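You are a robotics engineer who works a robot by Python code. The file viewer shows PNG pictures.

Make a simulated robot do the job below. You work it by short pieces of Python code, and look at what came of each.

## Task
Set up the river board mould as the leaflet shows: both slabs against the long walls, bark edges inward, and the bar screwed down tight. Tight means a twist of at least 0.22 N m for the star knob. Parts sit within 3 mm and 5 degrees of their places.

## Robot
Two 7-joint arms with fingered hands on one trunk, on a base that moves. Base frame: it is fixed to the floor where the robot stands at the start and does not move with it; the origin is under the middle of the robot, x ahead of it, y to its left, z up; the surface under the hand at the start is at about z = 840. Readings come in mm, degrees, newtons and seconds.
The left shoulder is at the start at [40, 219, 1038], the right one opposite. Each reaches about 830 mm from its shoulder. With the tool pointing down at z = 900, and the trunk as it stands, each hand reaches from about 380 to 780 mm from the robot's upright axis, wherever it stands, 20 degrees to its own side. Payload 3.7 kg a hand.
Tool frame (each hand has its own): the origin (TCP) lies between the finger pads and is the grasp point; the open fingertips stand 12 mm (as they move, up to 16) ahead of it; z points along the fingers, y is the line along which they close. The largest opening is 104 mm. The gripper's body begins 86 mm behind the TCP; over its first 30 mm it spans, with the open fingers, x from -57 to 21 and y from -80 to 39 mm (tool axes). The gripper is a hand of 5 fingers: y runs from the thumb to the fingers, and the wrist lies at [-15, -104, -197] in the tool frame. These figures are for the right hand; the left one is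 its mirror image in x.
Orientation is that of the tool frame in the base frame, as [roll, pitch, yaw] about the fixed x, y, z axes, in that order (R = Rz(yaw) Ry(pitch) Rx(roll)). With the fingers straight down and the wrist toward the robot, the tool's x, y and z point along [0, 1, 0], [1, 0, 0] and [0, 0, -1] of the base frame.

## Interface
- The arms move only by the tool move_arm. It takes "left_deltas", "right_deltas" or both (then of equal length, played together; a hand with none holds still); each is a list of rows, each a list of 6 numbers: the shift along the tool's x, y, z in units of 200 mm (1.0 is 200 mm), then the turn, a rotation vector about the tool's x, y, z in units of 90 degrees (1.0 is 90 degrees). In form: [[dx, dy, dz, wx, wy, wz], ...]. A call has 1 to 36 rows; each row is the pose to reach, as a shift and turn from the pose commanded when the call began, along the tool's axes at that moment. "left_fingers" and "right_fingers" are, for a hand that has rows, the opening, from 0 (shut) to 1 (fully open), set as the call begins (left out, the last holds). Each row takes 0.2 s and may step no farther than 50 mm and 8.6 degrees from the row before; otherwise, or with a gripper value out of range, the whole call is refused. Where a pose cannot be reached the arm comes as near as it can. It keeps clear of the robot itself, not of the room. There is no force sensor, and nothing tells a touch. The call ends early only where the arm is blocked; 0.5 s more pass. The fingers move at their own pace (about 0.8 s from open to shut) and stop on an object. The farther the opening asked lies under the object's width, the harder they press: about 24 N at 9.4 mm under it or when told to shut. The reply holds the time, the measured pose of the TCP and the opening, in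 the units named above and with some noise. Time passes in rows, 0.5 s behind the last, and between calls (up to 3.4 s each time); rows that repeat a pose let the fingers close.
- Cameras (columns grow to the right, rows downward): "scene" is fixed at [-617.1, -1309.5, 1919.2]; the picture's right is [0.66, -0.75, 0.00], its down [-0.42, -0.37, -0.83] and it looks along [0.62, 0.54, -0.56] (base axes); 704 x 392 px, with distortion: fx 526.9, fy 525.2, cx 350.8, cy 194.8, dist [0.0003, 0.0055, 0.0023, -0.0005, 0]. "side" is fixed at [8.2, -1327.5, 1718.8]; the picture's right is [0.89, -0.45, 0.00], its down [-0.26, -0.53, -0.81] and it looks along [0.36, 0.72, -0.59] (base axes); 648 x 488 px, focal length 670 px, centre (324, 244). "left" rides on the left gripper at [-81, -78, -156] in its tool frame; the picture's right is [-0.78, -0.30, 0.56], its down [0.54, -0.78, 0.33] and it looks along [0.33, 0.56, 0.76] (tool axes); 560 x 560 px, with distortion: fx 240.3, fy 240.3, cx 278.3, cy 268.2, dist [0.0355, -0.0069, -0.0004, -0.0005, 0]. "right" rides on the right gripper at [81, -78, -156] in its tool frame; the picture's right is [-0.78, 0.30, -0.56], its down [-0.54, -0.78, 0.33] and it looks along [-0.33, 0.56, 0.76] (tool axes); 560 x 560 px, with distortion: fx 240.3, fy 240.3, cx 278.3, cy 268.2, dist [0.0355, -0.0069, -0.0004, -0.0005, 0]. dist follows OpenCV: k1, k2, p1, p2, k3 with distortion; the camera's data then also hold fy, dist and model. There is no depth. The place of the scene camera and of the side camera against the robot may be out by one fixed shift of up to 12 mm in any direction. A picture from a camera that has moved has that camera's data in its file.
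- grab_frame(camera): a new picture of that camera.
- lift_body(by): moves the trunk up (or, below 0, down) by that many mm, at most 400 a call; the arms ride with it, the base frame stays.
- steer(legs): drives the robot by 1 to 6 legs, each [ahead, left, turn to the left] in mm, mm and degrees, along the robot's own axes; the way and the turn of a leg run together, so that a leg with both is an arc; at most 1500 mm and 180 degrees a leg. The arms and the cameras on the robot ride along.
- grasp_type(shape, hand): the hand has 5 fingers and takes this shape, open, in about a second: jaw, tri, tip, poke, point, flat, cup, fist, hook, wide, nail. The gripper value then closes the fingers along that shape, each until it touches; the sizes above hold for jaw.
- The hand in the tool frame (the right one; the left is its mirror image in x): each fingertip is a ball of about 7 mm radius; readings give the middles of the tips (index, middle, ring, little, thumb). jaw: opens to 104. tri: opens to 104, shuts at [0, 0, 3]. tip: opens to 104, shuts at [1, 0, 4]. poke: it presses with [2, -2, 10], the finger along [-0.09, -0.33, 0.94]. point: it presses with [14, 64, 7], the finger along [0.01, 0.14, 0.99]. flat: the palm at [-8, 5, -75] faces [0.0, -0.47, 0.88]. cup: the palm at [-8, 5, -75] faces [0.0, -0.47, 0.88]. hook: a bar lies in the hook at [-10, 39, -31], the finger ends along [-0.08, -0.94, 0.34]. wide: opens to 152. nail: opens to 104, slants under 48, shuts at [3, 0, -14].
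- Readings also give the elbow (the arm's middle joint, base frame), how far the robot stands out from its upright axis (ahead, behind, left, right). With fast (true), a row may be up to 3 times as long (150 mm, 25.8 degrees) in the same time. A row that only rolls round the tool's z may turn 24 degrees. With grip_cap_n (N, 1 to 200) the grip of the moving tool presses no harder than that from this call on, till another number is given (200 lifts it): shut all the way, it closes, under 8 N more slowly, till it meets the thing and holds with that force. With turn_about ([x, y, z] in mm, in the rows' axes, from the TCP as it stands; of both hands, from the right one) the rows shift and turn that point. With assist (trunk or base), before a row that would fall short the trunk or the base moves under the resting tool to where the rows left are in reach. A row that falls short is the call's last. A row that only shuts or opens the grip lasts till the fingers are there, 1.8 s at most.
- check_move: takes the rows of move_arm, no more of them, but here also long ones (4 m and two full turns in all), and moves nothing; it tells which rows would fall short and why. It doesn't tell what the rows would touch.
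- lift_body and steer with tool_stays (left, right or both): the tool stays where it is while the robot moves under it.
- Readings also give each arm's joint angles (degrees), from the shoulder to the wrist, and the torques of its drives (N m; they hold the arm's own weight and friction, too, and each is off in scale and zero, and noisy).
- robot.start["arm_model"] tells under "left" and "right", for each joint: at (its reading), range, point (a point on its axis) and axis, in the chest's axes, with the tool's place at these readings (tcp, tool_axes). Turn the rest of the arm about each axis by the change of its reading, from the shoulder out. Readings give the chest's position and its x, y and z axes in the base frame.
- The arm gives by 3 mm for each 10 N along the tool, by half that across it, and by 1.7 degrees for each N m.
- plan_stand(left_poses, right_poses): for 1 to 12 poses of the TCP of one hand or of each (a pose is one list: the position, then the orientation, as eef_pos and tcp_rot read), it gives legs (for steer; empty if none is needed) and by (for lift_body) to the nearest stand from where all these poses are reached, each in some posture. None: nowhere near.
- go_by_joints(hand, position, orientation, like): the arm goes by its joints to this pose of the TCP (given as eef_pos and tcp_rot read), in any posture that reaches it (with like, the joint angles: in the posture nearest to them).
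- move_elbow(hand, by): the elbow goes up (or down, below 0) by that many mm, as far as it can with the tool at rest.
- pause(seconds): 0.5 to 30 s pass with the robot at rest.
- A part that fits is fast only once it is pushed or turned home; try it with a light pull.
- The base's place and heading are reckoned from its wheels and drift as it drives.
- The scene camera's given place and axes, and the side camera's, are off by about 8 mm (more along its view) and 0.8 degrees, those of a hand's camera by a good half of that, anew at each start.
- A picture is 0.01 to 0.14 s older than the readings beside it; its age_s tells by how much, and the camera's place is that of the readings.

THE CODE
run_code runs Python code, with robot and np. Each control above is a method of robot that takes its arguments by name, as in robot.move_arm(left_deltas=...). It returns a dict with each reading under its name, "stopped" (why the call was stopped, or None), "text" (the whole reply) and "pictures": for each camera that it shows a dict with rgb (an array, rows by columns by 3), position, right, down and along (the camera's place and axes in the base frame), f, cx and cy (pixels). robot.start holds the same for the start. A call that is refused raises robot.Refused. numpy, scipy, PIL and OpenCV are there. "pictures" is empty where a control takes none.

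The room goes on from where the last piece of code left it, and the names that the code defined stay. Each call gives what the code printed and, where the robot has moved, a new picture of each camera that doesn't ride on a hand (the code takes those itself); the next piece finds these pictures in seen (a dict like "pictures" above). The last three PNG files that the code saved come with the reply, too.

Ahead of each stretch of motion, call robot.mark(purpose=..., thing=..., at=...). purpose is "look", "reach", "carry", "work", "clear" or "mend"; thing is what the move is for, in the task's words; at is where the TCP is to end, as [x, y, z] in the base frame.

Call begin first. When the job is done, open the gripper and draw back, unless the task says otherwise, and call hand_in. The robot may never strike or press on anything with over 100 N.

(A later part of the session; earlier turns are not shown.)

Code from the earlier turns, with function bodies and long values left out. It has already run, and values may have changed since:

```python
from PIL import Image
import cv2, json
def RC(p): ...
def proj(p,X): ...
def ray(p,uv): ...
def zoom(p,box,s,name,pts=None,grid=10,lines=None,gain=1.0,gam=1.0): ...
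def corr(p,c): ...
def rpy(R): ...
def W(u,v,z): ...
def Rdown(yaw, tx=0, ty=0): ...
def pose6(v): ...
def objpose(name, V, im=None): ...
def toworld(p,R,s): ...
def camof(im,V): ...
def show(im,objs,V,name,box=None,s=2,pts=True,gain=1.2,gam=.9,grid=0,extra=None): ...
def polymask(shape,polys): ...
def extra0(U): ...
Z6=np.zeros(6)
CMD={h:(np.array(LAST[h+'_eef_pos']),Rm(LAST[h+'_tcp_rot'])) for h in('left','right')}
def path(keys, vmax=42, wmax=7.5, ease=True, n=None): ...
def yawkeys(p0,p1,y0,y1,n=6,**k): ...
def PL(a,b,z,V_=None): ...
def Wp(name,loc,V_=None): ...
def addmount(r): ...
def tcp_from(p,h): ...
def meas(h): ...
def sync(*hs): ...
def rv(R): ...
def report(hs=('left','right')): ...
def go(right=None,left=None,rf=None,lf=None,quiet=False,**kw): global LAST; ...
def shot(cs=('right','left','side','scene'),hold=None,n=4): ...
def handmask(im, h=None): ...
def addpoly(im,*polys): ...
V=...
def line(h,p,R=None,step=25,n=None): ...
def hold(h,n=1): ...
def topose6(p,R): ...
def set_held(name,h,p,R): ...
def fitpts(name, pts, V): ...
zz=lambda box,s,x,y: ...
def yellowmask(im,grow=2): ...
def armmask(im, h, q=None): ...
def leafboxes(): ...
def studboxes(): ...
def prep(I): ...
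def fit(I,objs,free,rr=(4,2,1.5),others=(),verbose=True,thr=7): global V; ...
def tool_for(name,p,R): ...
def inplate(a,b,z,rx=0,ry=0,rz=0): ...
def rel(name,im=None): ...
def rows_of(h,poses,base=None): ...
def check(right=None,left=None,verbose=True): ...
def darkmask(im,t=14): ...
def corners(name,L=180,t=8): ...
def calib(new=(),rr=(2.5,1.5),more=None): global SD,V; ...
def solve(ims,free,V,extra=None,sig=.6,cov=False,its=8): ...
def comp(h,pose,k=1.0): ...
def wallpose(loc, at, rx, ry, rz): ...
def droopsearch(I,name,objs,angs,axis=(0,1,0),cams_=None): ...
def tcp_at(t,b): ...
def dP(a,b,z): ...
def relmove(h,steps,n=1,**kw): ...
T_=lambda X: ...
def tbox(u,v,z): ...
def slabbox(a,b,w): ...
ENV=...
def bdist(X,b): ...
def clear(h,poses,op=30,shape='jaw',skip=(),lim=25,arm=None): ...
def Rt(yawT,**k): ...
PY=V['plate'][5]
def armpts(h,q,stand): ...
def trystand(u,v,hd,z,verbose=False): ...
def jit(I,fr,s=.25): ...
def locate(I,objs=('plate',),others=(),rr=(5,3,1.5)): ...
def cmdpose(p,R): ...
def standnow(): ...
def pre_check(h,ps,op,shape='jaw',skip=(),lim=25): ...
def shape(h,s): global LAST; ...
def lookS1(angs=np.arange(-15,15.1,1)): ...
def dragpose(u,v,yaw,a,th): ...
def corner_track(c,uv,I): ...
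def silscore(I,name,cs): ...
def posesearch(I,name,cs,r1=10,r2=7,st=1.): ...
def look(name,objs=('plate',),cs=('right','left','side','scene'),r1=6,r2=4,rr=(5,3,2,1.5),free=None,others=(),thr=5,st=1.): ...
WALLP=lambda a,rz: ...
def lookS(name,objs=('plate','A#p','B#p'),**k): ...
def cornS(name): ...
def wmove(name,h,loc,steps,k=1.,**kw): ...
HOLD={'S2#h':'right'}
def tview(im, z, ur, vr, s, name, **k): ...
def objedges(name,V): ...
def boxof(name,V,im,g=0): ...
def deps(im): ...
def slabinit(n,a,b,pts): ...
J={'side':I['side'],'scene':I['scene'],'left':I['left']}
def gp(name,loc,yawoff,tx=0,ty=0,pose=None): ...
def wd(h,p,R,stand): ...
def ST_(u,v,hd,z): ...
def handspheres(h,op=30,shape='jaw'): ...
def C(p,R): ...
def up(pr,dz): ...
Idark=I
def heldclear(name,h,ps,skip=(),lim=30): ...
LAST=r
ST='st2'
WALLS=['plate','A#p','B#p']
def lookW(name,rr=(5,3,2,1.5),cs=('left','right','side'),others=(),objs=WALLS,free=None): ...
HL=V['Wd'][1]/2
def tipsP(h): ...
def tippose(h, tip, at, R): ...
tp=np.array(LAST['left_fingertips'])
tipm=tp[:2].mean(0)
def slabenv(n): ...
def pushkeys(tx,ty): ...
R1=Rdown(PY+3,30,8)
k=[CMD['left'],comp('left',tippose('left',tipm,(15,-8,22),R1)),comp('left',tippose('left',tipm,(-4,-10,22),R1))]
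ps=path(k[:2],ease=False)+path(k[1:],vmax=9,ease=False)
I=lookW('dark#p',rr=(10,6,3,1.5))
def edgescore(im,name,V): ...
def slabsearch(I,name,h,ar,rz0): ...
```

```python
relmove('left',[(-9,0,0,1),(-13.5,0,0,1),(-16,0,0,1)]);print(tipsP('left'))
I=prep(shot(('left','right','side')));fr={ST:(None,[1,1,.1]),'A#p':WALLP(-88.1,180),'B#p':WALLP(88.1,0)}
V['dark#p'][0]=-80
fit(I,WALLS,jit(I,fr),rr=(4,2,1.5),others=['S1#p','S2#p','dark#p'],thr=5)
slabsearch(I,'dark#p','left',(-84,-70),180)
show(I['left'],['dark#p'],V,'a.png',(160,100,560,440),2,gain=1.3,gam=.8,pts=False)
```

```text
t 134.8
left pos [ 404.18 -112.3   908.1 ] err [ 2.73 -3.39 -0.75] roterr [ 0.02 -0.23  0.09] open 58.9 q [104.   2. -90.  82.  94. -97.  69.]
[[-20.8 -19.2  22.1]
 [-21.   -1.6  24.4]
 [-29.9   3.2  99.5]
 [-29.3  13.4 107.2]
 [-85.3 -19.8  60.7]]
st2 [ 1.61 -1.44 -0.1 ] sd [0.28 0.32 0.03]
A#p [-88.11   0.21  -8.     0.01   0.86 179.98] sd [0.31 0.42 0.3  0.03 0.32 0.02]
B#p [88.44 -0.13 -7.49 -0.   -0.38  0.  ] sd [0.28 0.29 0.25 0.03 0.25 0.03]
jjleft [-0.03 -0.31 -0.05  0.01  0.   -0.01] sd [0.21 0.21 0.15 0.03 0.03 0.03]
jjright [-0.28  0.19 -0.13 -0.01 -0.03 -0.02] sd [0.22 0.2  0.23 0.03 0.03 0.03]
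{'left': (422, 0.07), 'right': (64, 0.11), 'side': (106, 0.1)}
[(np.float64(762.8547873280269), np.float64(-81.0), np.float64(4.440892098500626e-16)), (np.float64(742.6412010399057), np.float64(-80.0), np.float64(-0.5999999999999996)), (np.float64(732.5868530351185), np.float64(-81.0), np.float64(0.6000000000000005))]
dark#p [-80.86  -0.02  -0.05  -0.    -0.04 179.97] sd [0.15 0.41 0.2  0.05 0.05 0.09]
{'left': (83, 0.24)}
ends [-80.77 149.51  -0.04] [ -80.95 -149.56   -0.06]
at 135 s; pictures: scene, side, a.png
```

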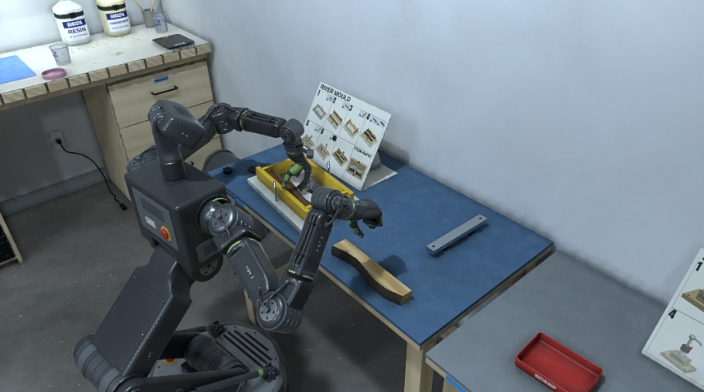

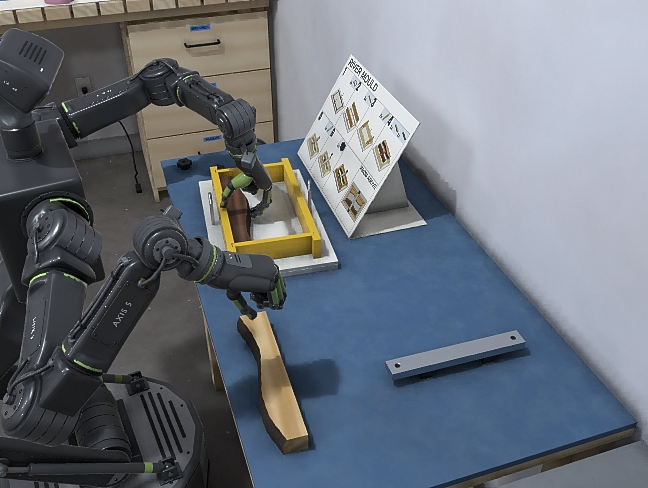

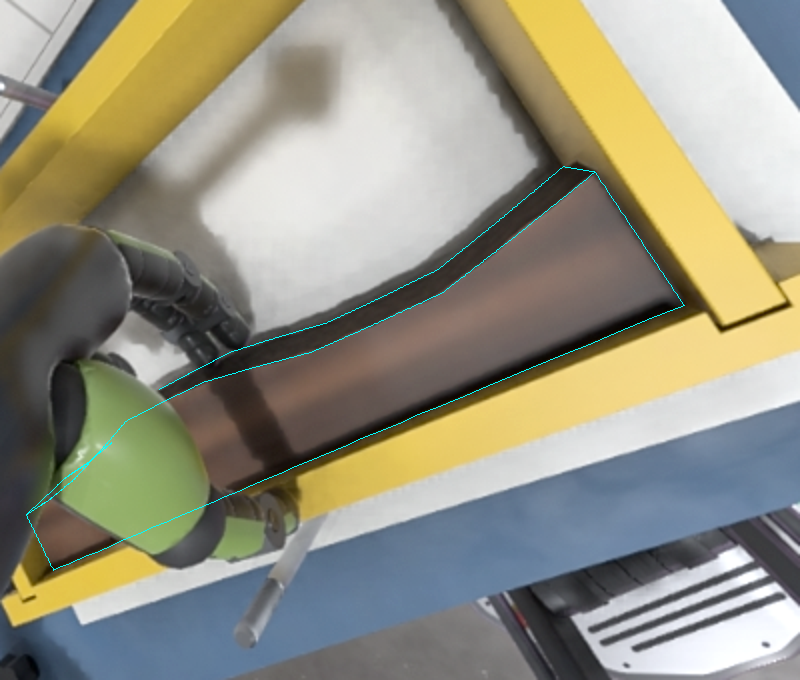

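```python
slabenv('dark')
im=I['left'];zoom(im,(190,195,320,320),7,'a.png',gain=2,gam=.7,grid=10)
q=corr(im,V['c_left']);tp_,tR_=im['tcp']['left']
def ontool(uv,x):
    d=tR_.T@ray(q,np.array([uv],float))[0];o=tR_.T@(q['position']-tp_);return o+d*(x-o[0])/d[0]
print(proj(q,tp_+np.array(LAST['left_fingertips'])@tR_.T), LAST['left_fingertips'])
for uv in[(267,248),(251,235),(215,228)]: print(uv,ontool(uv,-8))
```

```text
[[277.26 265.42]
 [261.53 275.28]
 [201.65 314.35]
 [181.91 324.11]
 [298.03 353.33]] [[-8.9, 36.9, 3.9], [8.8, 37.7, 3.7], [24.8, -6.1, -56.0], [35.9, -8.2, -62.0], [-0.4, -37.8, 2.9]]
(267, 248) [-8.   55.33 -1.66]
(251, 235) [ -8.    58.65 -22.73]
(215, 228) [ -8.    37.43 -66.51]
at 135 s; pictures: a.png
```

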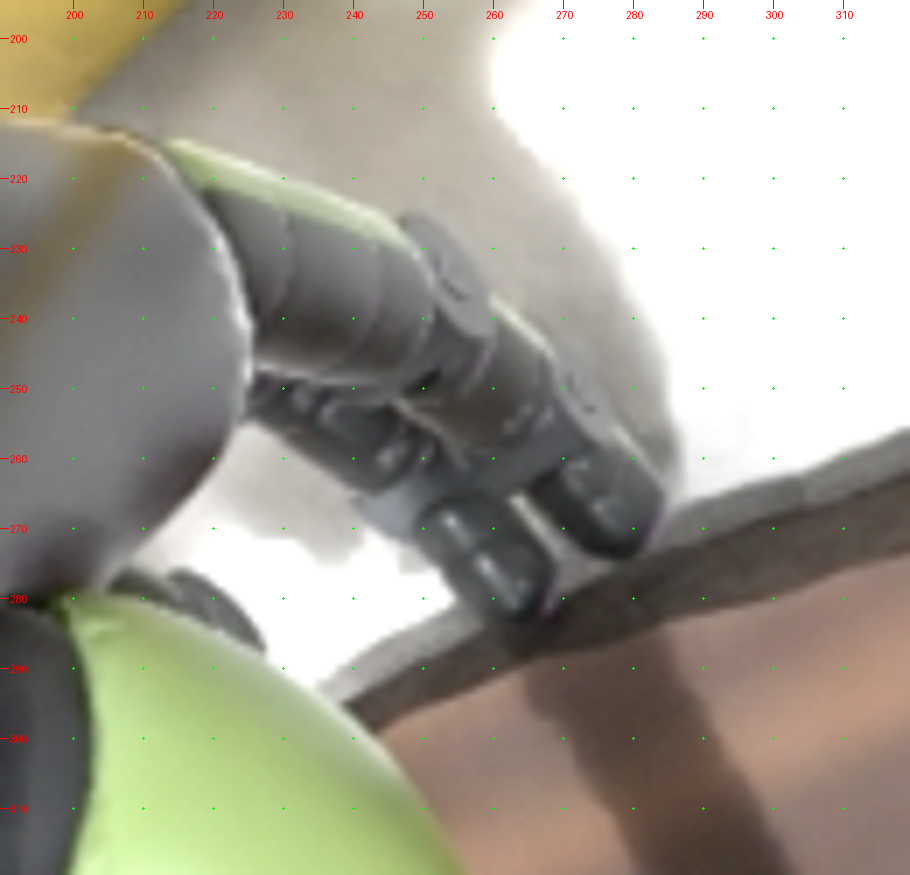

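```python
im=I['right'];V['jd2']=np.zeros(6);im['jit']='jd2';J['r3']=im;J['s3']=I['side']
for k_ in J: J[k_].setdefault('hold',{})
JJ={k:v for k,v in J.items()}
fit(JJ,['light'],{'light':(None,[3,3,1]),'Wd':(None,[0,2,2]),'bs':(None,[2,0]),'lightw':(None,[2]*13),'jd2':(Z6,[.7,.7,.7,.08,.08,.08])},rr=(3,1.5,1.2),others=['plate'],thr=5)
w=V['lightw']+3.5;ys=np.linspace(-149,149,13);yy=np.linspace(-149,149,299);ww=np.interp(yy,ys,w);print('com',(ww*yy).sum()/ww.sum())
gLt=C(*gp('light',[-22.5,-4.5,23.5],0,-5,0))
pR=path([CMD['right'],up(gLt,50),gLt],vmax=35)
hovK=C(np.array([446.5,165.6,925]),Rdown(15))
p0=CMD['left'];pL=path([p0,(p0[0]+dP(9,0,4),p0[1]),(p0[0]+dP(14,10,70),p0[1]),C(PL(-30,170,135),Rdown(5,10,3)),hovK])
pre_check('right',pR,74,'tri',skip=('light',));pre_check('left',pL,60,'tri',lim=15)
check(right=pR,left=pL)
```

```text
light [ 310.98 -570.34   -9.92] sd [0.09 0.17 0.04]
Wd [ 40.   299.11  33.51] sd [0.   0.32 0.19]
bs [6.94 7.5 ] sd [0.12 0.  ]
lightw [35.39 40.81 49.44 50.3  51.41 46.78 41.5  36.47 31.79 34.4  37.73 43.82 50.4 ] sd [0.27 0.3  0.28 0.31 0.39 0.41 0.41 0.33 0.3  0.26 0.25 0.26 0.26]
jd2 [-0.28  0.39 -1.4  -0.04 -0.03 -0.02] sd [0.43 0.37 0.42 0.06 0.07 0.06]
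{'side': (52, 0.08), 'scene': (34, 0.1), 'left': (47, 0.45), 'I12side': (34, 0.1), 'I12scene': (23, 0.1), 'I14side': (46, 0.09), 'I14scene': (32, 0.11), 'I16side': (66, 0.1), 'I16scene': (38, 0.09), 'I18side': (43, 0.1), 'I18scene': (30, 0.13), 'I20side': (58, 0.09), 'I20scene': (36, 0.1), 'l2': (0, None), 's2': (23, 0.16), 'r3': (168, 0.12), 's3': (69, 0.09)}
com -3.8151069425857473
right 6 rows; ik 0.0 [ 121.  125. -102.  125.   76.  -70.   11.] {'table': (9.1, 'thumb', 5)}
left 11 rows; ik 0.0 [108.  57. -94. 124.  68. -89.  82.] {'dark': (10.7, 'index', 0)}
every row is in reach
at 135 s; pictures: scene, side
```

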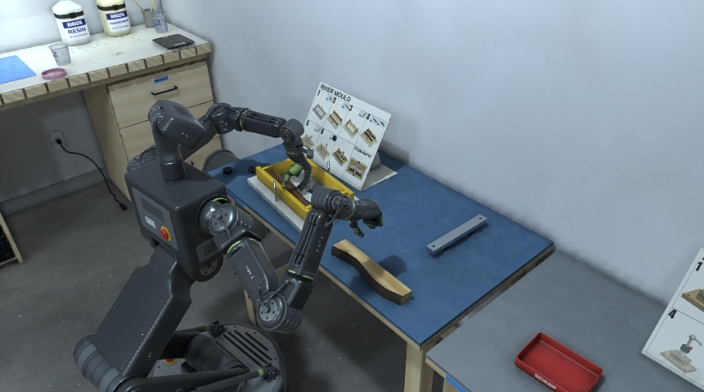

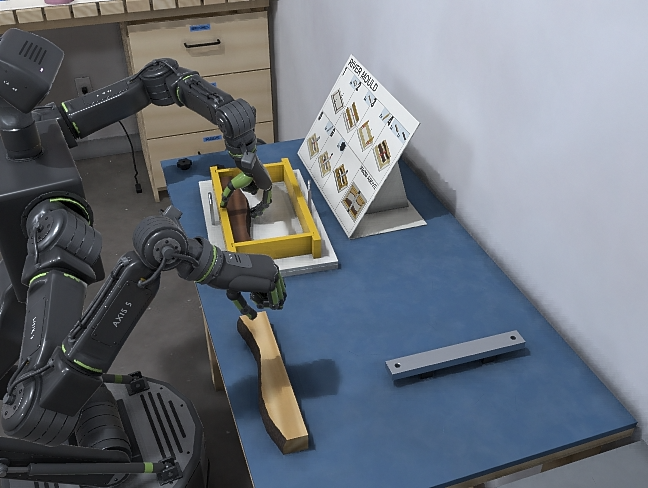

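```python
robot.mark(purpose='reach',thing='light slab',at=[float(x) for x in gLt[0]])
shape('right','tri')
pR=path([CMD['right'],up(gLt,50),gLt],vmax=35,n=len(pL))
go(right=pR,left=pL,rf=74)
I=prep(shot());show(I['right'],['light'],V,'a.png',None,2,gain=1.3,gam=.8);zoom(I['left'],(0,0,560,560),2,'b.png',gain=1.5,gam=.7,grid=0)
p,R=toworld(*meas('right'),V[ST]);lp,lR=objpose('light',V);print((p+np.array(LAST['right_fingertips'])@R.T-lp)@lR)
```

```text
[[8.4, 57.6, 3.9], [-9.4, 51.8, 3.7], [-25.5, -7.7, -55.3], [-36.9, -7.9, -61.4], [0.1, -58.1, 1.9]] 135.7
t 138.9
right pos [ 288.32 -574.48  862.22] err [ 0.92 -5.51 -3.17] roterr [-0.02  0.01 -0.09] open 76.1 q [ 121.  125. -102.  124.   76.  -70.   10.]
left pos [447.29 165.31 922.89] err [ 2.68 -2.48 -2.11] roterr [ 0.06  0.33 -0.09] open 58.7 q [108.  56. -93. 124.  68. -89.  82.]
[[ 22.83  -2.24  20.3 ]
 [ 23.57 -19.14  19.57]
 [-32.66 -34.73  74.6 ]
 [-35.03 -47.02  80.82]
 [-65.01 -10.    13.34]]
at 139 s; pictures: scene, side, a.png, b.png
```

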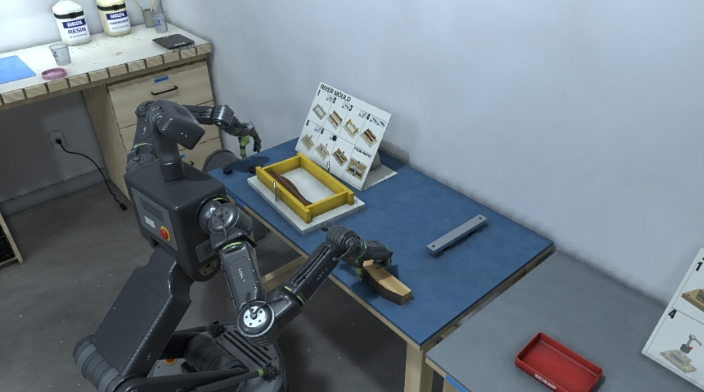

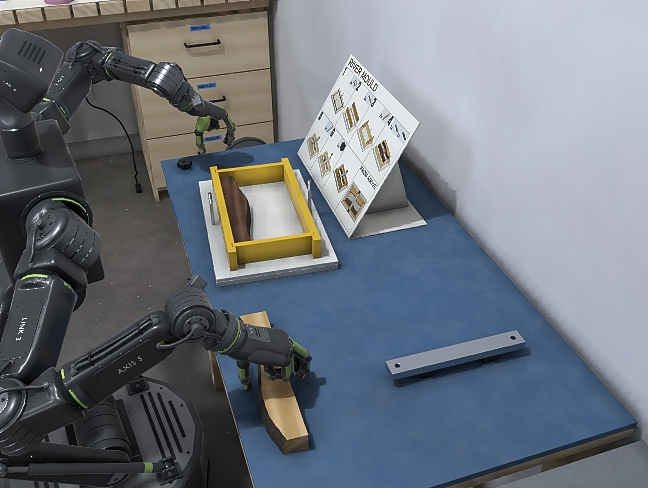

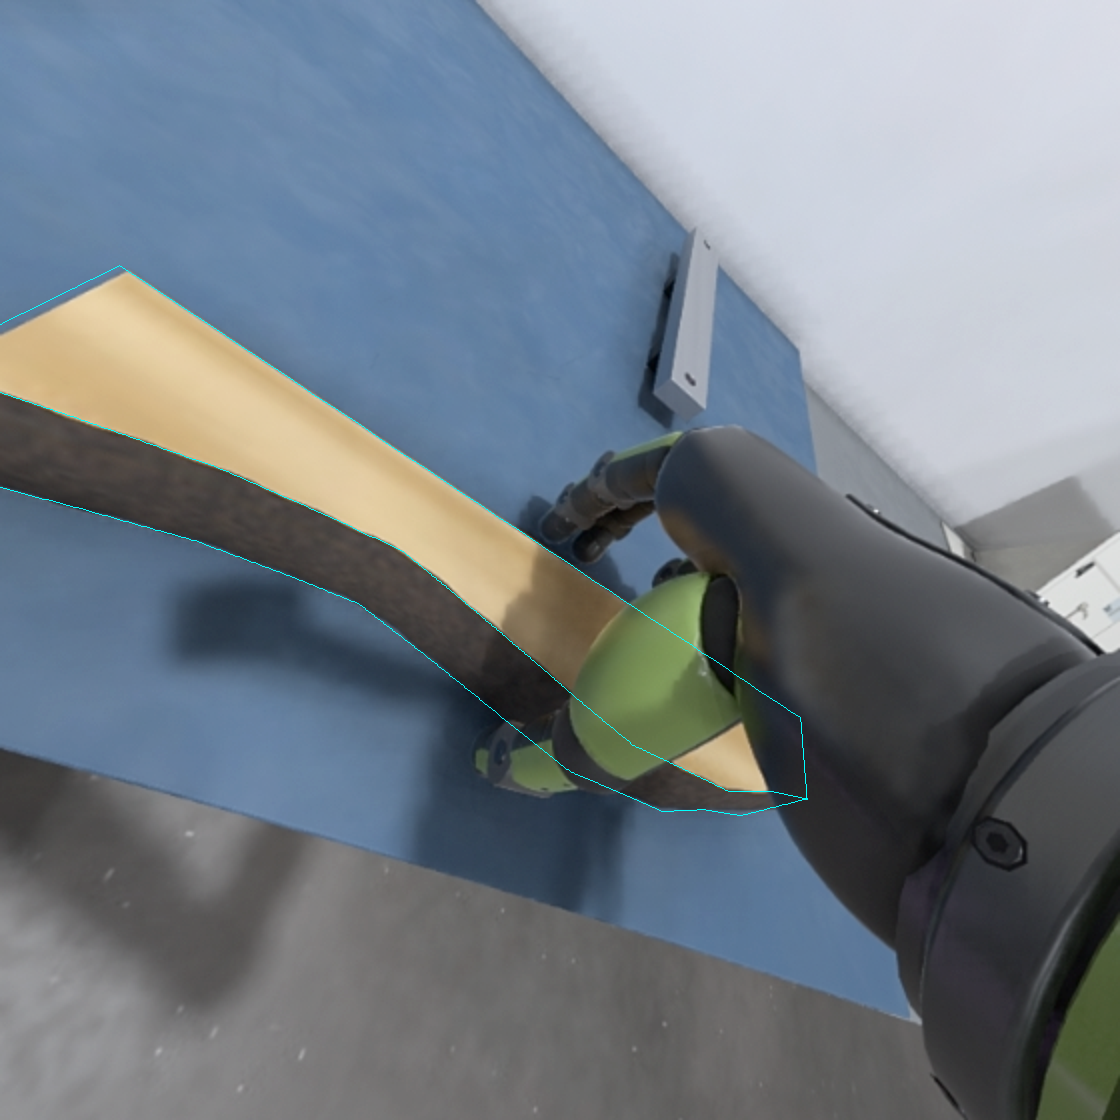

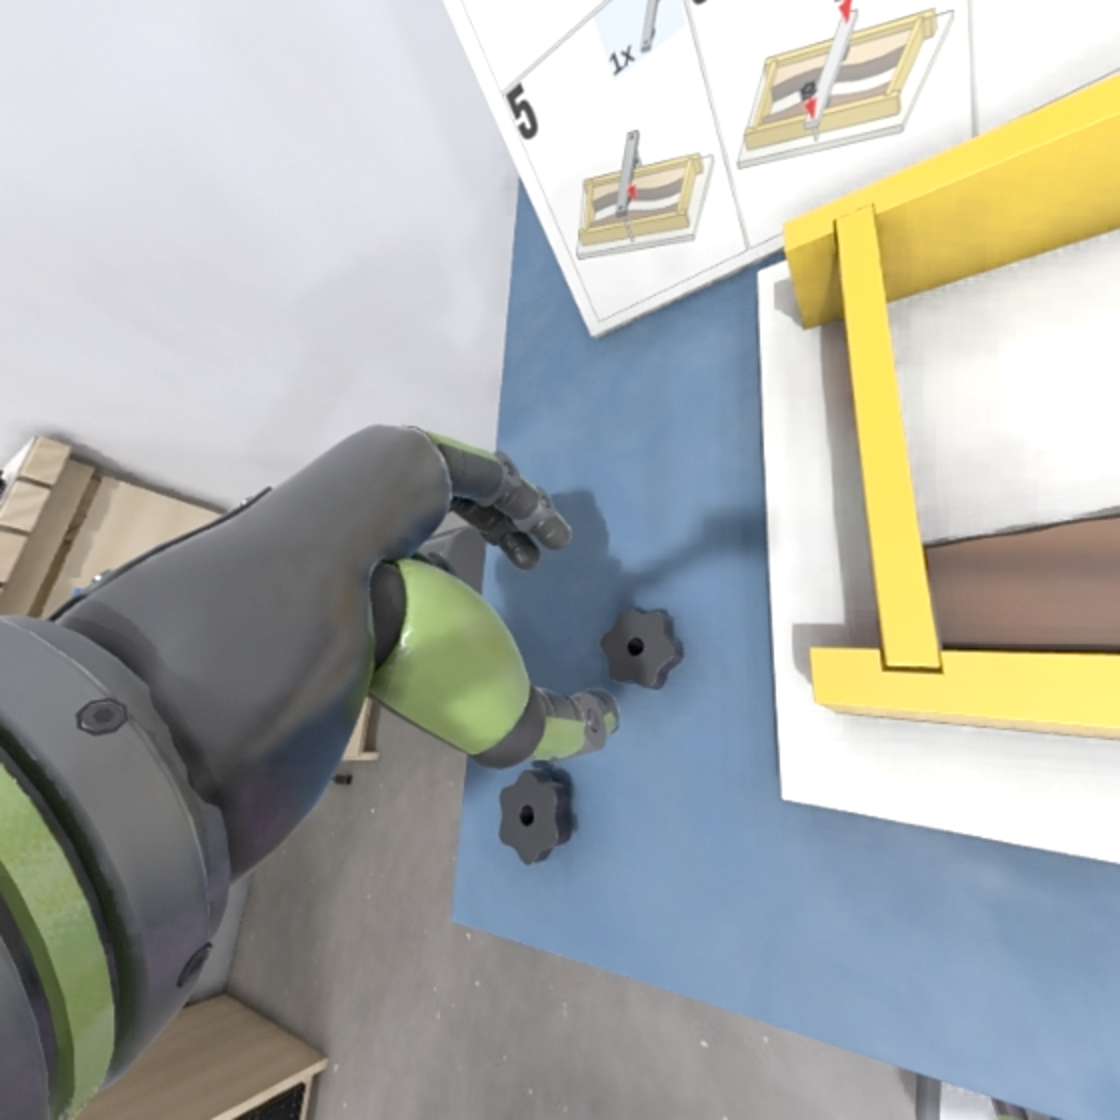

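```python
Iknob=I
gLt=C(*gp('light',[-22.5,-5,23.5],0,-5,0));g=comp('right',gLt)
go(right=[g],rf=66,quiet=True)
go(right=hold('right',3),rf=0,grip_cap_n=16);print(LAST['right_fingertips'])
set_held('light#h','right',*objpose('light',V));HOLD['light#h']='right';ENV.pop('light',None)
robot.mark(purpose='carry',thing='light slab',at=[float(x) for x in PL(20,0,24)])
relmove('right',[(0,0,8,1),(0,0,24,1),(3,0,50,1),(10,0,75,1)])
I=look('light#h',objs=(),cs=('right','side','scene'),r1=0,rr=(8,5,3,1.5))
print(LAST['right_fingertips']);print(rpy(objpose('light#h',V,I['right'])[1]))
show(I['right'],['light#h'],V,'a.png',None,2,gain=1.3,gam=.8)
```

```text
t 141.4
right pos [ 288.02 -568.91  865.41] err [ 1.63 -4.95 -3.16] roterr [-0.02  0.08 -0.1 ] open 41.8 q [ 120.  125. -102.  125.   76.  -70.   11.]
[[9.2, 27.4, 4.5], [-9.2, 26.7, 3.9], [-24.4, -6.7, -59.9], [-35.9, -8.6, -65.8], [1.3, -30.4, 3.4]]
t 142.7
right pos [ 298.1  -569.62  942.17] err [ 1.97 -3.42 -1.4 ] roterr [-0.03  0.13 -0.14] open 15.8 q [123. 116. -90. 121.  82. -82.  14.]
light#h [   5.59   19.01   19.93 -173.53    5.6    88.32] sd [0.98 0.31 0.98 0.33 0.69 0.13]
jjright [-0.03  0.04 -0.01 -0.   -0.    0.  ] sd [0.24 0.23 0.24 0.03 0.03 0.03]
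{'right': (15, 0.6), 'side': (16, 0.24), 'scene': (18, 1.07)}
[[8.2, 16.8, 3.2], [-8.6, 15.3, 3.4], [-25.7, -6.7, -55.5], [-36.2, -7.3, -62.4], [0.1, -14.1, 2.4]]
[  6.28 -10.49  -8.26]
at 143 s; pictures: scene, side, a.png
```

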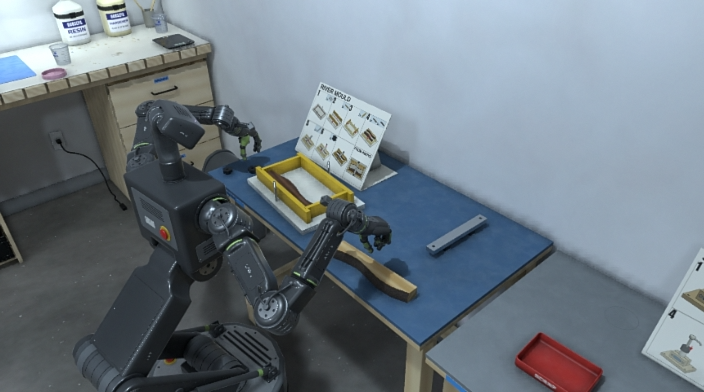

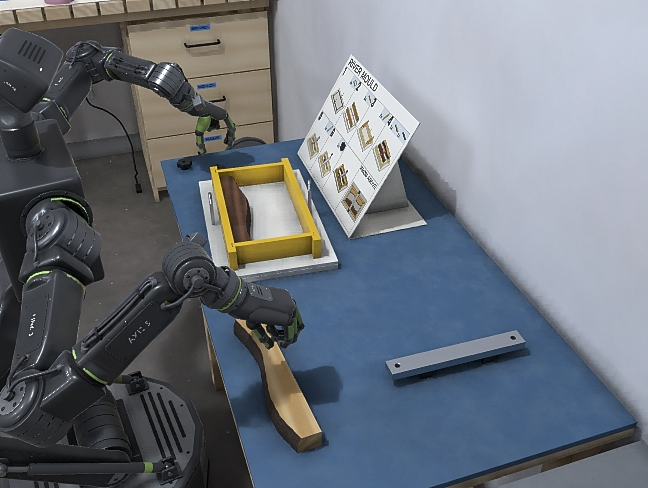

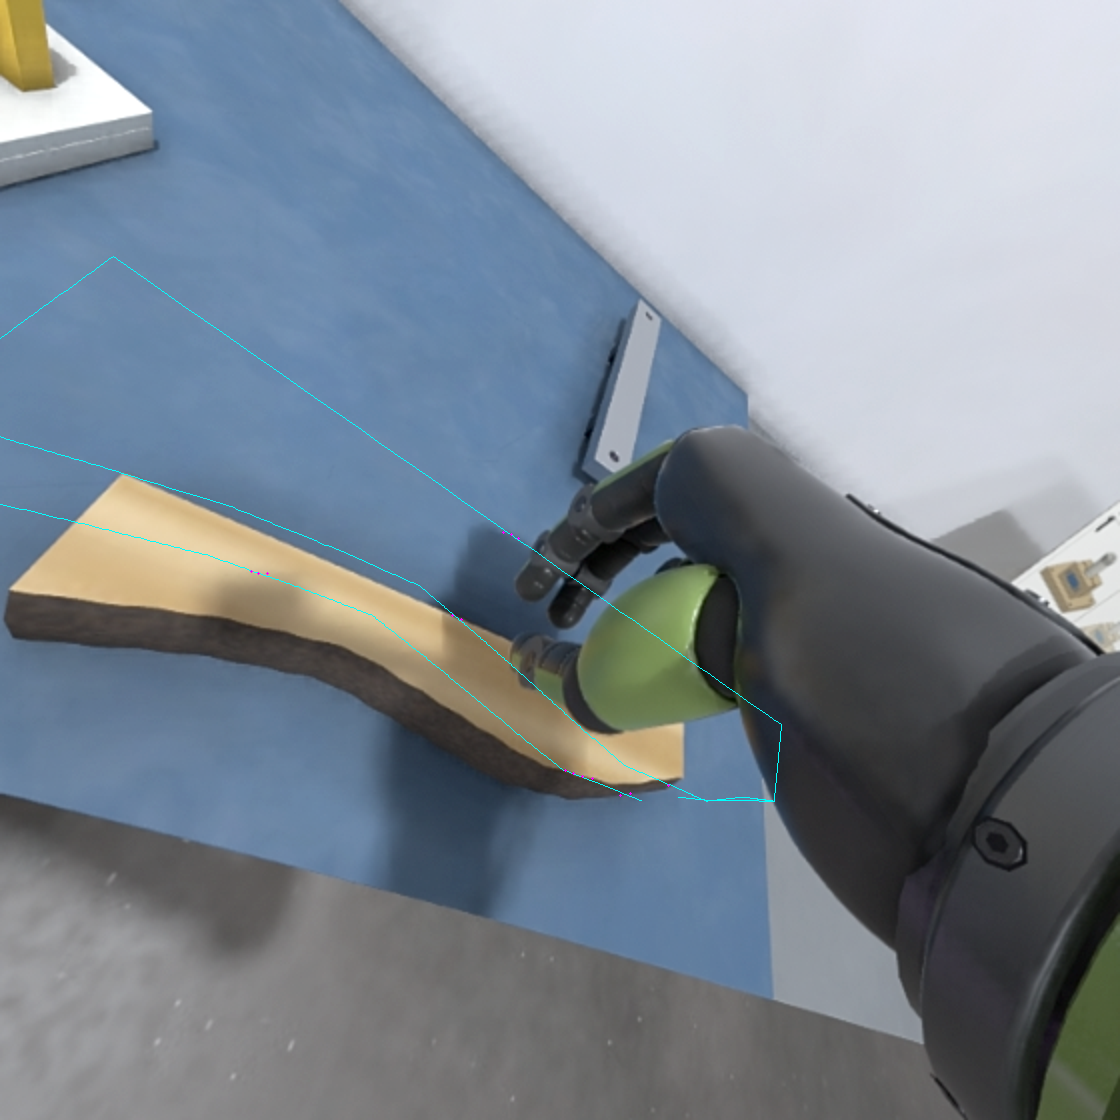

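```python
HOLD.clear();I=prep(shot())
best=[];L0=V['light'].copy()
for dx in np.arange(-15,16,2.):
  for dy in np.arange(-12,13,4.):
    for dz in np.arange(3,12,1.):
        V['light']=L0+[dx,dy,dz];best.append((edgescore(I['right'],'light',V),dx,dy,dz))
best.sort(reverse=True);print(best[:3]);V['light']=L0+best[0][1:]
fit(I,['light','plate'],jit(I,{'light':(None,[5,5,2]),ST:(None,[1,1,.1])}),rr=(4,2,1.5),others=['A#p','B#p','S1#p','S2#p'],thr=5)
show(I['right'],['light'],V,'a.png',None,2,gain=1.3,gam=.8)
def handover(im,h,op,shp,box,s,name):
    Cc,rr,nm=handspheres(h,op,shp);p,R=toworld(*im['tcp'][h],V[im['st']]);q=camof(im,V);L=[]
    for c,r_,n_ in zip(Cc,rr,nm):
        if n_ in('index','middle','thumb'):
            X=p+R@c;t=np.linspace(0,2*np.pi,20);L.append(proj(q,X+r_*(np.cos(t)[:,None]*q['right']+np.sin(t)[:,None]*q['down'])))
    return zoom(im,box,s,name,lines=L,grid=0,gain=1.5,gam=.7)
a=handover(Iknob['side'],'right',76,'tri',(225,320,325,410),6,None);b=zoom(Iknob['side'],(225,320,325,410),6,None,grid=0,gain=1.5,gam=.7)
c=Image.new('RGB',(1200,540));c.paste(a,(0,0));c.paste(b,(600,0));c.save('b.png')
im=Idark['left'];q=corr(im,V['c_left']);tp_,tR_=im['tcp']['left']
```

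```text
[(np.float64(1103.526677966634), np.float64(7.0), np.float64(-4.0), np.float64(6.0)), (np.float64(1055.984276167021), np.float64(7.0), np.float64(0.0), np.float64(6.0)), (np.float64(982.3767941908803), np.float64(7.0), np.float64(-4.0), np.float64(5.0))]
light [ 317.52 -572.42   -4.23] sd [0.12 0.17 0.04]
st2 [ 2.1  -0.1  -0.16] sd [0.23 0.28 0.03]
jjleft [-0.39 -0.01  0.08 -0.   -0.03 -0.01] sd [0.21 0.22 0.23 0.03 0.03 0.03]
jjright [ 0.3   0.19  0.09 -0.03  0.03 -0.01] sd [0.2  0.21 0.19 0.03 0.03 0.02]
{'right': (225, 0.16), 'left': (108, 0.06), 'side': (118, 0.09), 'scene': (43, 0.07)}
at 143 s; pictures: a.png, b.png
```

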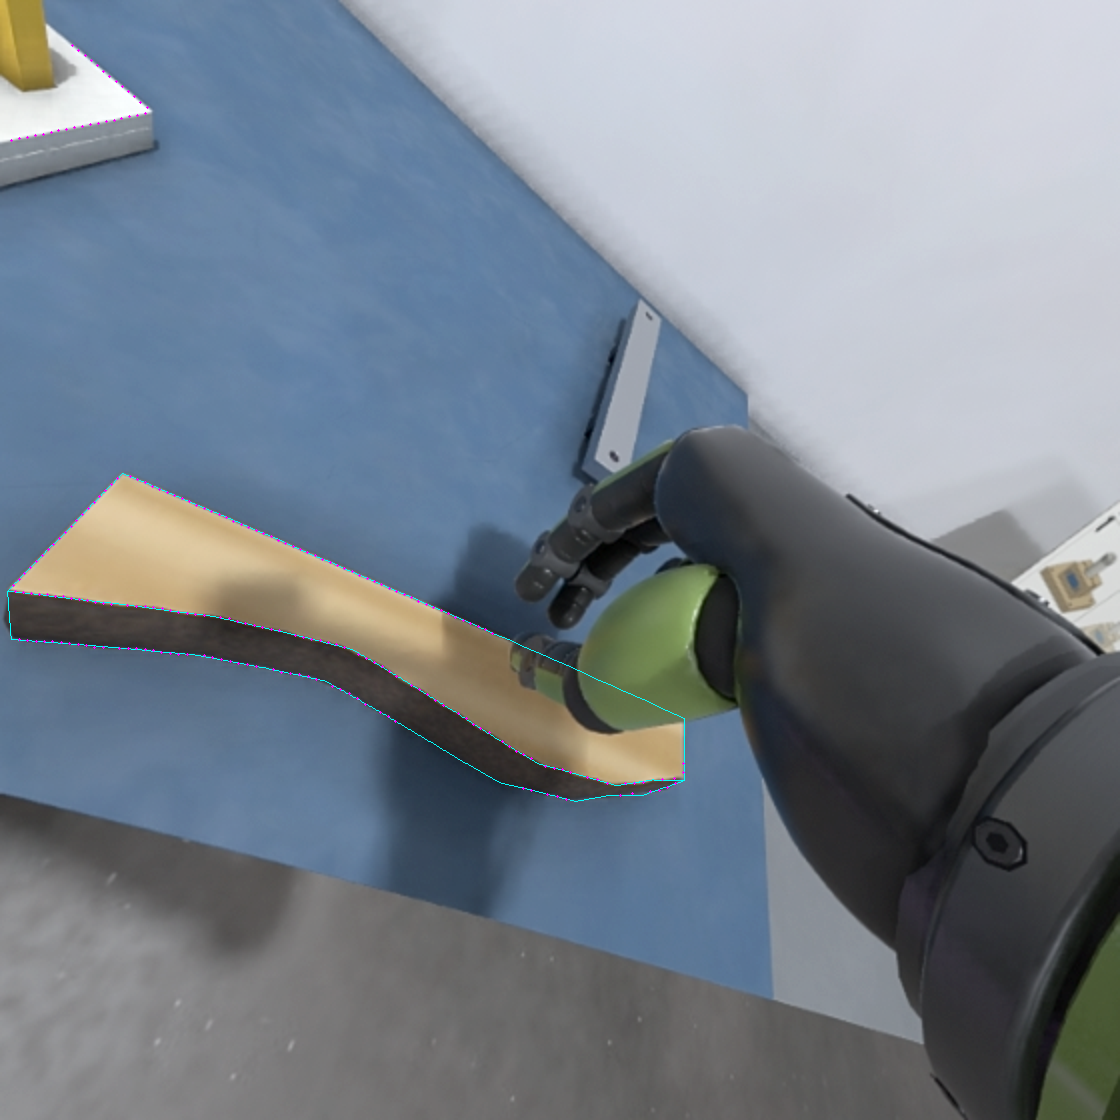

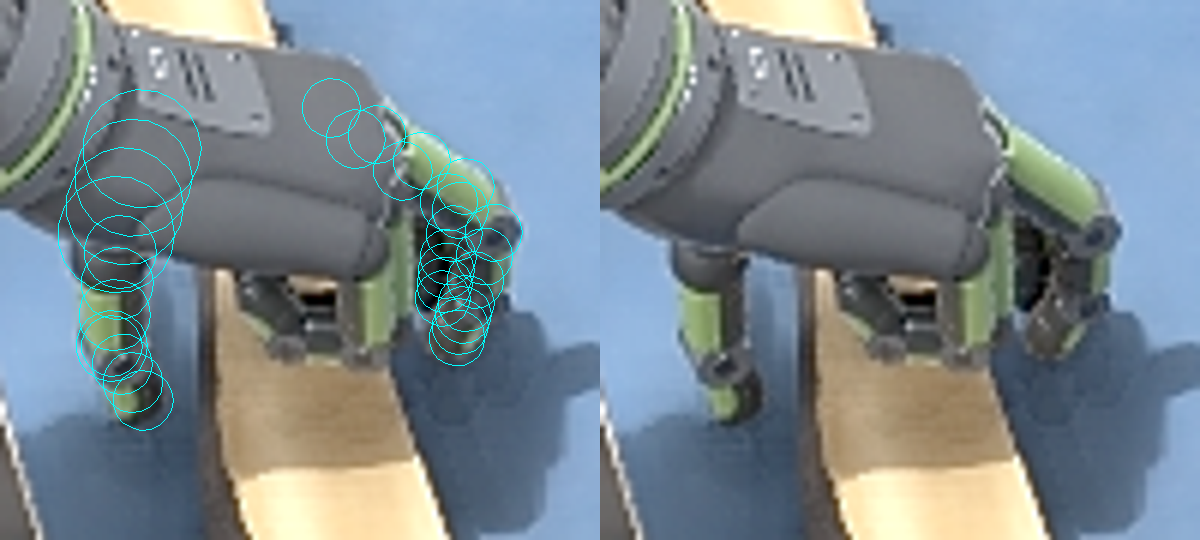

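```python
gLt=C(*gp('light',[-22.5,-5,21],-5.5,6,0));g=comp('right',gLt)
robot.mark(purpose='mend',thing='light slab',at=[float(x) for x in gLt[0]])
ps=path([CMD['right'],up(g,45),g],vmax=20)
ENV['light']=(*objpose('light',V),np.array([-46,-149,0.]),np.array([0,149,33.]))
pre_check('right',ps,70,'tri')
go(right=ps,rf=70)
def tipsO(h,name):
    p,R=toworld(*meas(h),V[ST]);lp,lR=objpose(name,V,dict(tcp={k:meas(k) for k in('left','right')},hold=HOLD,st=ST));return ((p+np.array(LAST[h+'_fingertips'])@R.T-lp)@lR).round(1)[[0,1,4]]
print(tipsO('right','light'))
go(right=[comp('right',gLt)]*3,rf=0,grip_cap_n=20);print(LAST['right_fingertips']);print(tipsO('right','light'))
set_held('light#h','right',*objpose('light',V));HOLD['light#h']='right';ENV.pop('light',None)
I=look('light#h',objs=(),cs=('right','side','scene'),r1=0,rr=(6,4,3,1.5));print(rpy(objpose('light#h',V,I['right'])[1]),objpose('light#h',V,I['right'])[0])
relmove('right',[(0,0,5,1),(0,0,11,1)])
I=look('light#h',objs=(),cs=('right','side','scene'),r1=0,rr=(8,5,3,1.5))
print(LAST['right_fingertips']);print(rpy(objpose('light#h',V,I['right'])[1]),objpose('light#h',V,I['right'])[0]);print(tipsO('right','light#h'))
show(I['right'],['light#h'],V,'a.png',None,2,gain=1.3,gam=.8)
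```

```text
right 6 rows; ik 0.0 [ 118.  115. -101.  118.   80.  -78.   13.] {'light': (7.6, 'middle', 4), 'table': (7.1, 'middle', 5)}
t 144.7
right pos [ 293.71 -574.67  862.6 ] err [ 1.42 -3.21 -1.77] roterr [0.01 0.13 0.  ] open 70.7 q [116. 115. -99. 118.  80. -78.  13.]
[[ 19.2   0.3  12.5]
 [ 16.8 -16.6  12.4]
 [-66.2  -1.1  22. ]]
t 145.7
right pos [ 294.36 -574.9   862.65] err [ 1.53 -3.29 -2.01] roterr [0.07 0.07 0.14] open 48.7 q [116. 115. -99. 118.  80. -78.  13.]
[[9.2, 29.2, 3.8], [-8.7, 29.7, 5.0], [-24.6, -7.2, -55.1], [-35.6, -7.4, -61.7], [0.2, -34.9, 3.0]]
[[  7.    1.4  14.1]
 [  5.7 -16.4  12.8]
 [-57.3  -1.6  21.5]]
light#h [  7.16  22.29  19.24 179.24   5.94  84.64] sd [0.27 0.19 0.28 0.11 0.13 0.05]
jjright [-0.24  0.44 -0.17 -0.03 -0.01  0.01] sd [0.23 0.19 0.23 0.03 0.03 0.03]
{'right': (198, 0.17), 'side': (41, 0.21), 'scene': (21, 0.07)}
[-0.15 -0.02 -4.26] [ 315.9  -572.12  841.31]
t 146.7
right pos [ 293.75 -575.18  871.87] err [ 0.91 -3.58 -3.79] roterr [0.12 0.2  0.1 ] open 37.2 q [116. 114. -98. 117.  81. -79.  13.]
light#h [  7.8   22.61  21.85 179.27   8.11  83.06] sd [0.27 0.18 0.28 0.11 0.14 0.04]
jjright [ 0.03 -0.09 -0.05  0.    0.   -0.  ] sd [0.23 0.19 0.23 0.03 0.03 0.03]
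{'right': (190, 0.19), 'side': (43, 0.1), 'scene': (25, 0.17)}
[[8.2, 24.2, 4.2], [-8.1, 26.7, 3.7], [-24.7, -7.3, -59.7], [-36.4, -8.1, -66.2], [0.1, -28.9, 2.6]]
[ 0.1  -2.08 -2.76] [ 315.4  -571.77  847.76]
[[  4.1  -0.   17.2]
 [  4.7 -16.5  17.5]
 [-48.8  -1.8  26.4]]
at 147 s; pictures: scene, side, a.png
```

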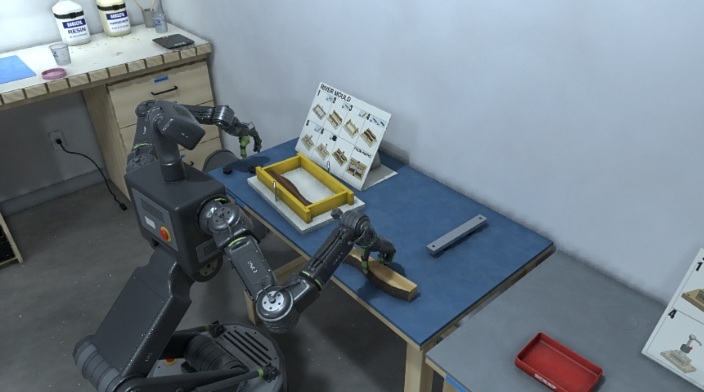

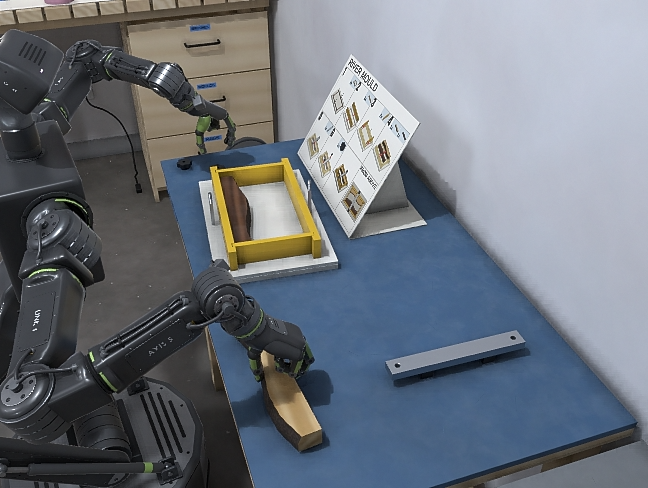

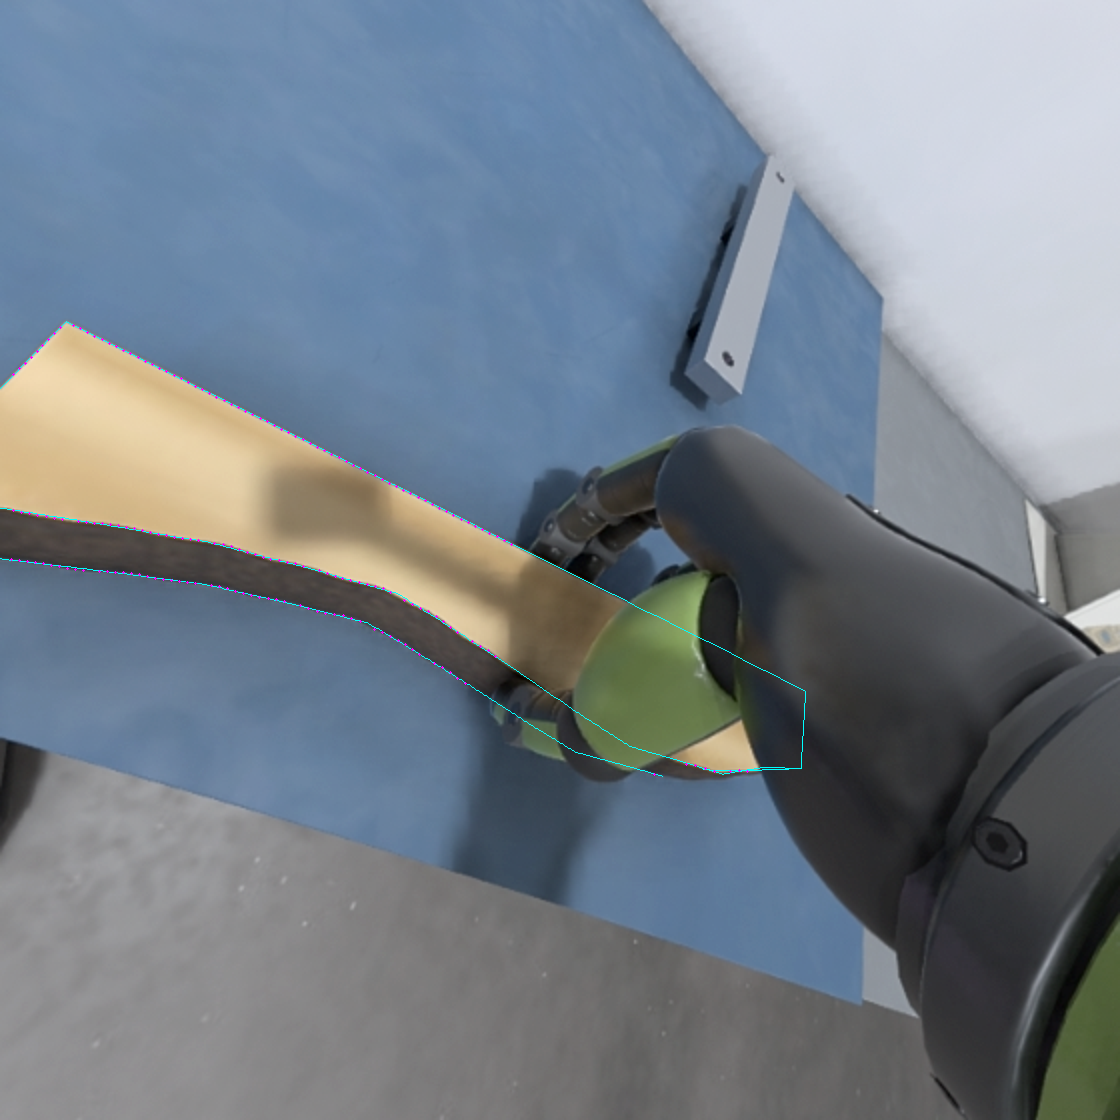

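```python
relmove('right',[(0,0,4,1),(0,0,8,1),(0,0,10,1)])
I=look('light#h',objs=(),cs=('right','side','scene'),r1=0,rr=(8,5,3,1.5))
print(LAST['right_fingertips']);print(rpy(objpose('light#h',V,I['right'])[1]),objpose('light#h',V,I['right'])[0]);print(tipsO('right','light#h'))
show(I['right'],['light#h'],V,'a.png',None,2,gain=1.3,gam=.8)
```

```text
t 147.8
right pos [ 294.5  -574.43  882.79] err [ 1.66 -2.83 -2.88] roterr [0.14 0.14 0.09] open 36.2 q [116. 113. -96. 117.  82. -81.  13.]
light#h [  7.66  22.31  22.74 179.69   7.95  83.03] sd [0.27 0.18 0.29 0.11 0.14 0.05]
jjright [-0.03  0.4   0.03 -0.02 -0.    0.01] sd [0.23 0.19 0.23 0.03 0.03 0.03]
{'right': (188, 0.18), 'side': (42, 0.2), 'scene': (19, 0.22)}
[[8.2, 24.2, 4.2], [-9.3, 26.6, 3.8], [-25.8, -5.3, -66.3], [-37.5, -6.1, -70.2], [0.1, -28.9, 2.6]]
[ 0.54 -1.98 -2.74] [ 315.76 -571.08  857.84]
[[  4.5   0.2  18.1]
 [  4.8 -17.5  18.4]
 [-48.5  -1.4  27.1]]
at 148 s; pictures: scene, side, a.png
```

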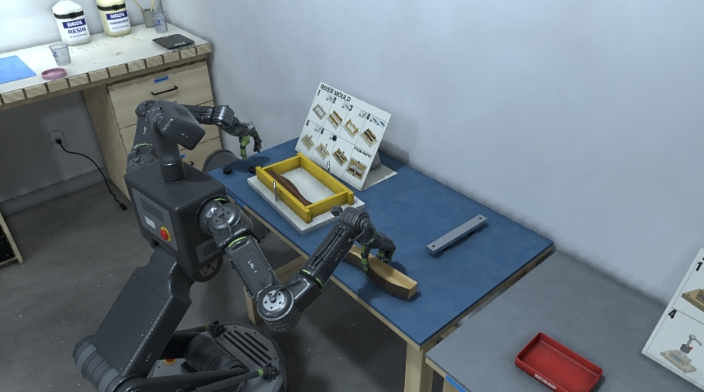

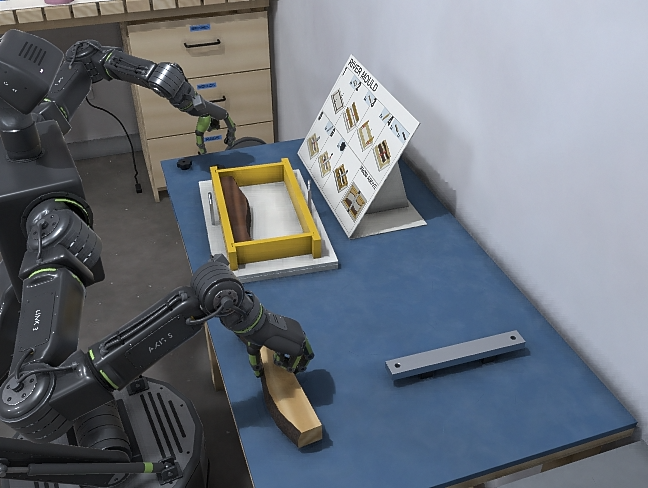

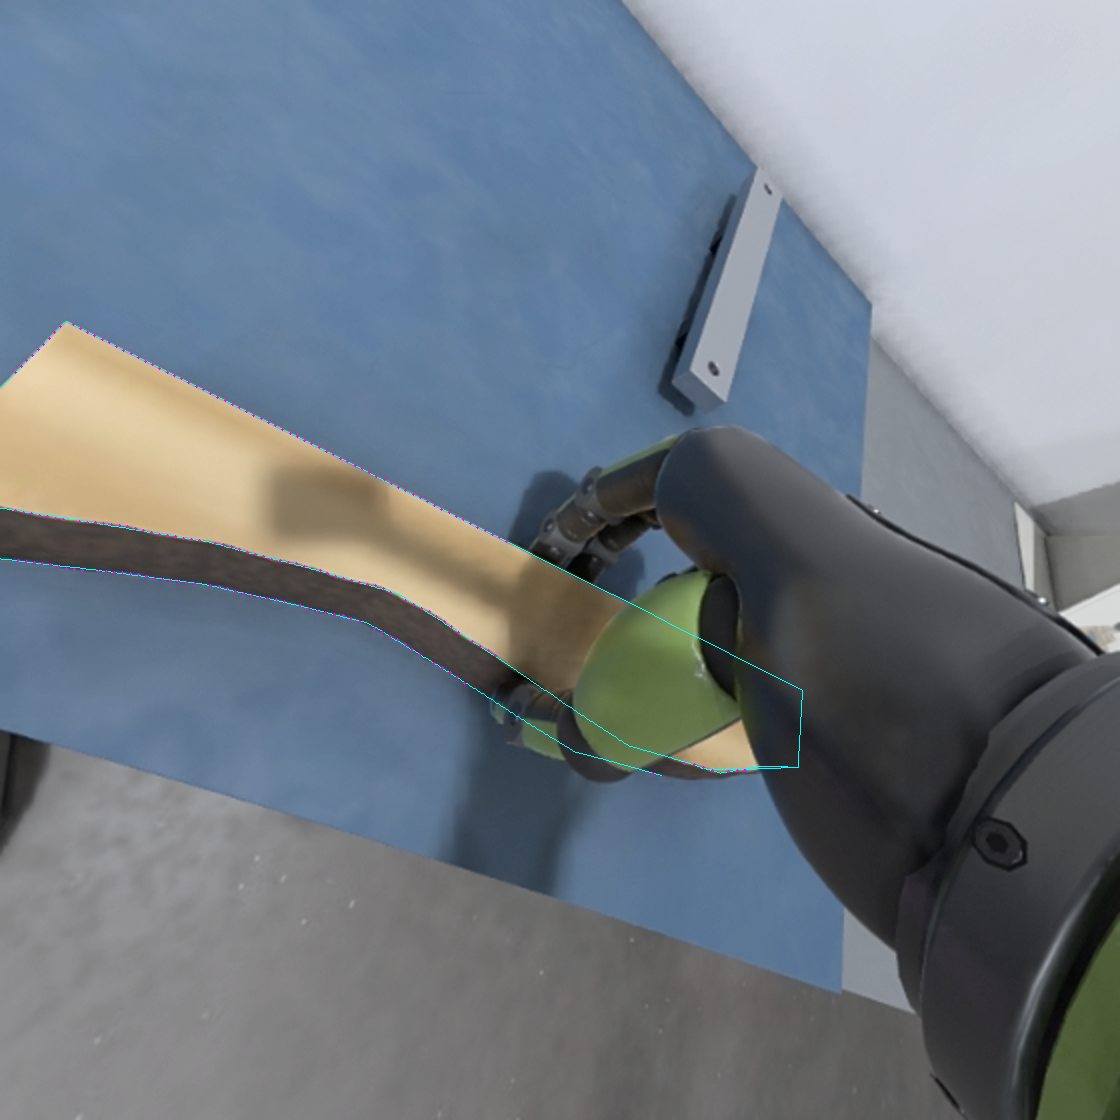

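```python
robot.mark(purpose='carry',thing='light slab',at=[float(x) for x in PL(15,0,25)])
end=comp('right',tool_for('light#h',*wallpose([-22,HL,0],[15.5,145,62],-3,-2,0)))
p0=CMD['right'];m1=(p0[0]+W(15,25,65),p0[1]);m2=(end[0]+dP(-15,-220,14),end[1]);m3=(end[0]+dP(0,-60,12),end[1])
ps=path([p0,m1,m2,m3,end],vmax=36)
pre_check('right',ps,38,'tri');heldclear('light#h','right',ps,skip=('table',))
if check(right=ps):
    go(right=ps)
    I=lookW('light#h',others=['dark#p']);print(tipsO('right','light#h'))
    show(I['right'],['light#h','S1#p','S2#p','dark#p'],V,'a.png',None,2,gain=1.1,gam=.9);show(I['left'],['light#h','S1#p'],V,'b.png',(330,0,560,400),3,gain=1.1,gam=.9)
```

```text
right 17 rows; ik 0.0 [ 112.   22.  -92.  100.   80. -100.   94.] {}
light#h {'S1': (17.3, 16)}
every row is in reach
t 152.1
right pos [ 472.94 -123.32  959.4 ] err [ 3.07 -5.2  -2.65] roterr [ 0.15  0.2  -0.05] open 35.7 q [112.  23. -92. 100.  80. -99.  94.]
light#h [  7.31  22.2   22.53 179.19   8.    83.5 ] in plate [38.35 -6.74 71.05] [-3.56 -2.01 -0.59] st2 [ 1.47 -0.08 -0.15] {'left': (251, 0.1), 'right': (544, 0.14), 'side': (126, 0.15)}
 end [  36.5  -156.     80.33] [  -6.16 -155.56   78.83]
 end [ 40.21 142.51  61.77] [-17.45 143.1   59.74]
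[[  4.6   0.4  17.9]
 [  4.8 -17.   17.1]
 [-48.3  -1.8  26.9]]
at 152 s; pictures: scene, side, a.png, b.png
```

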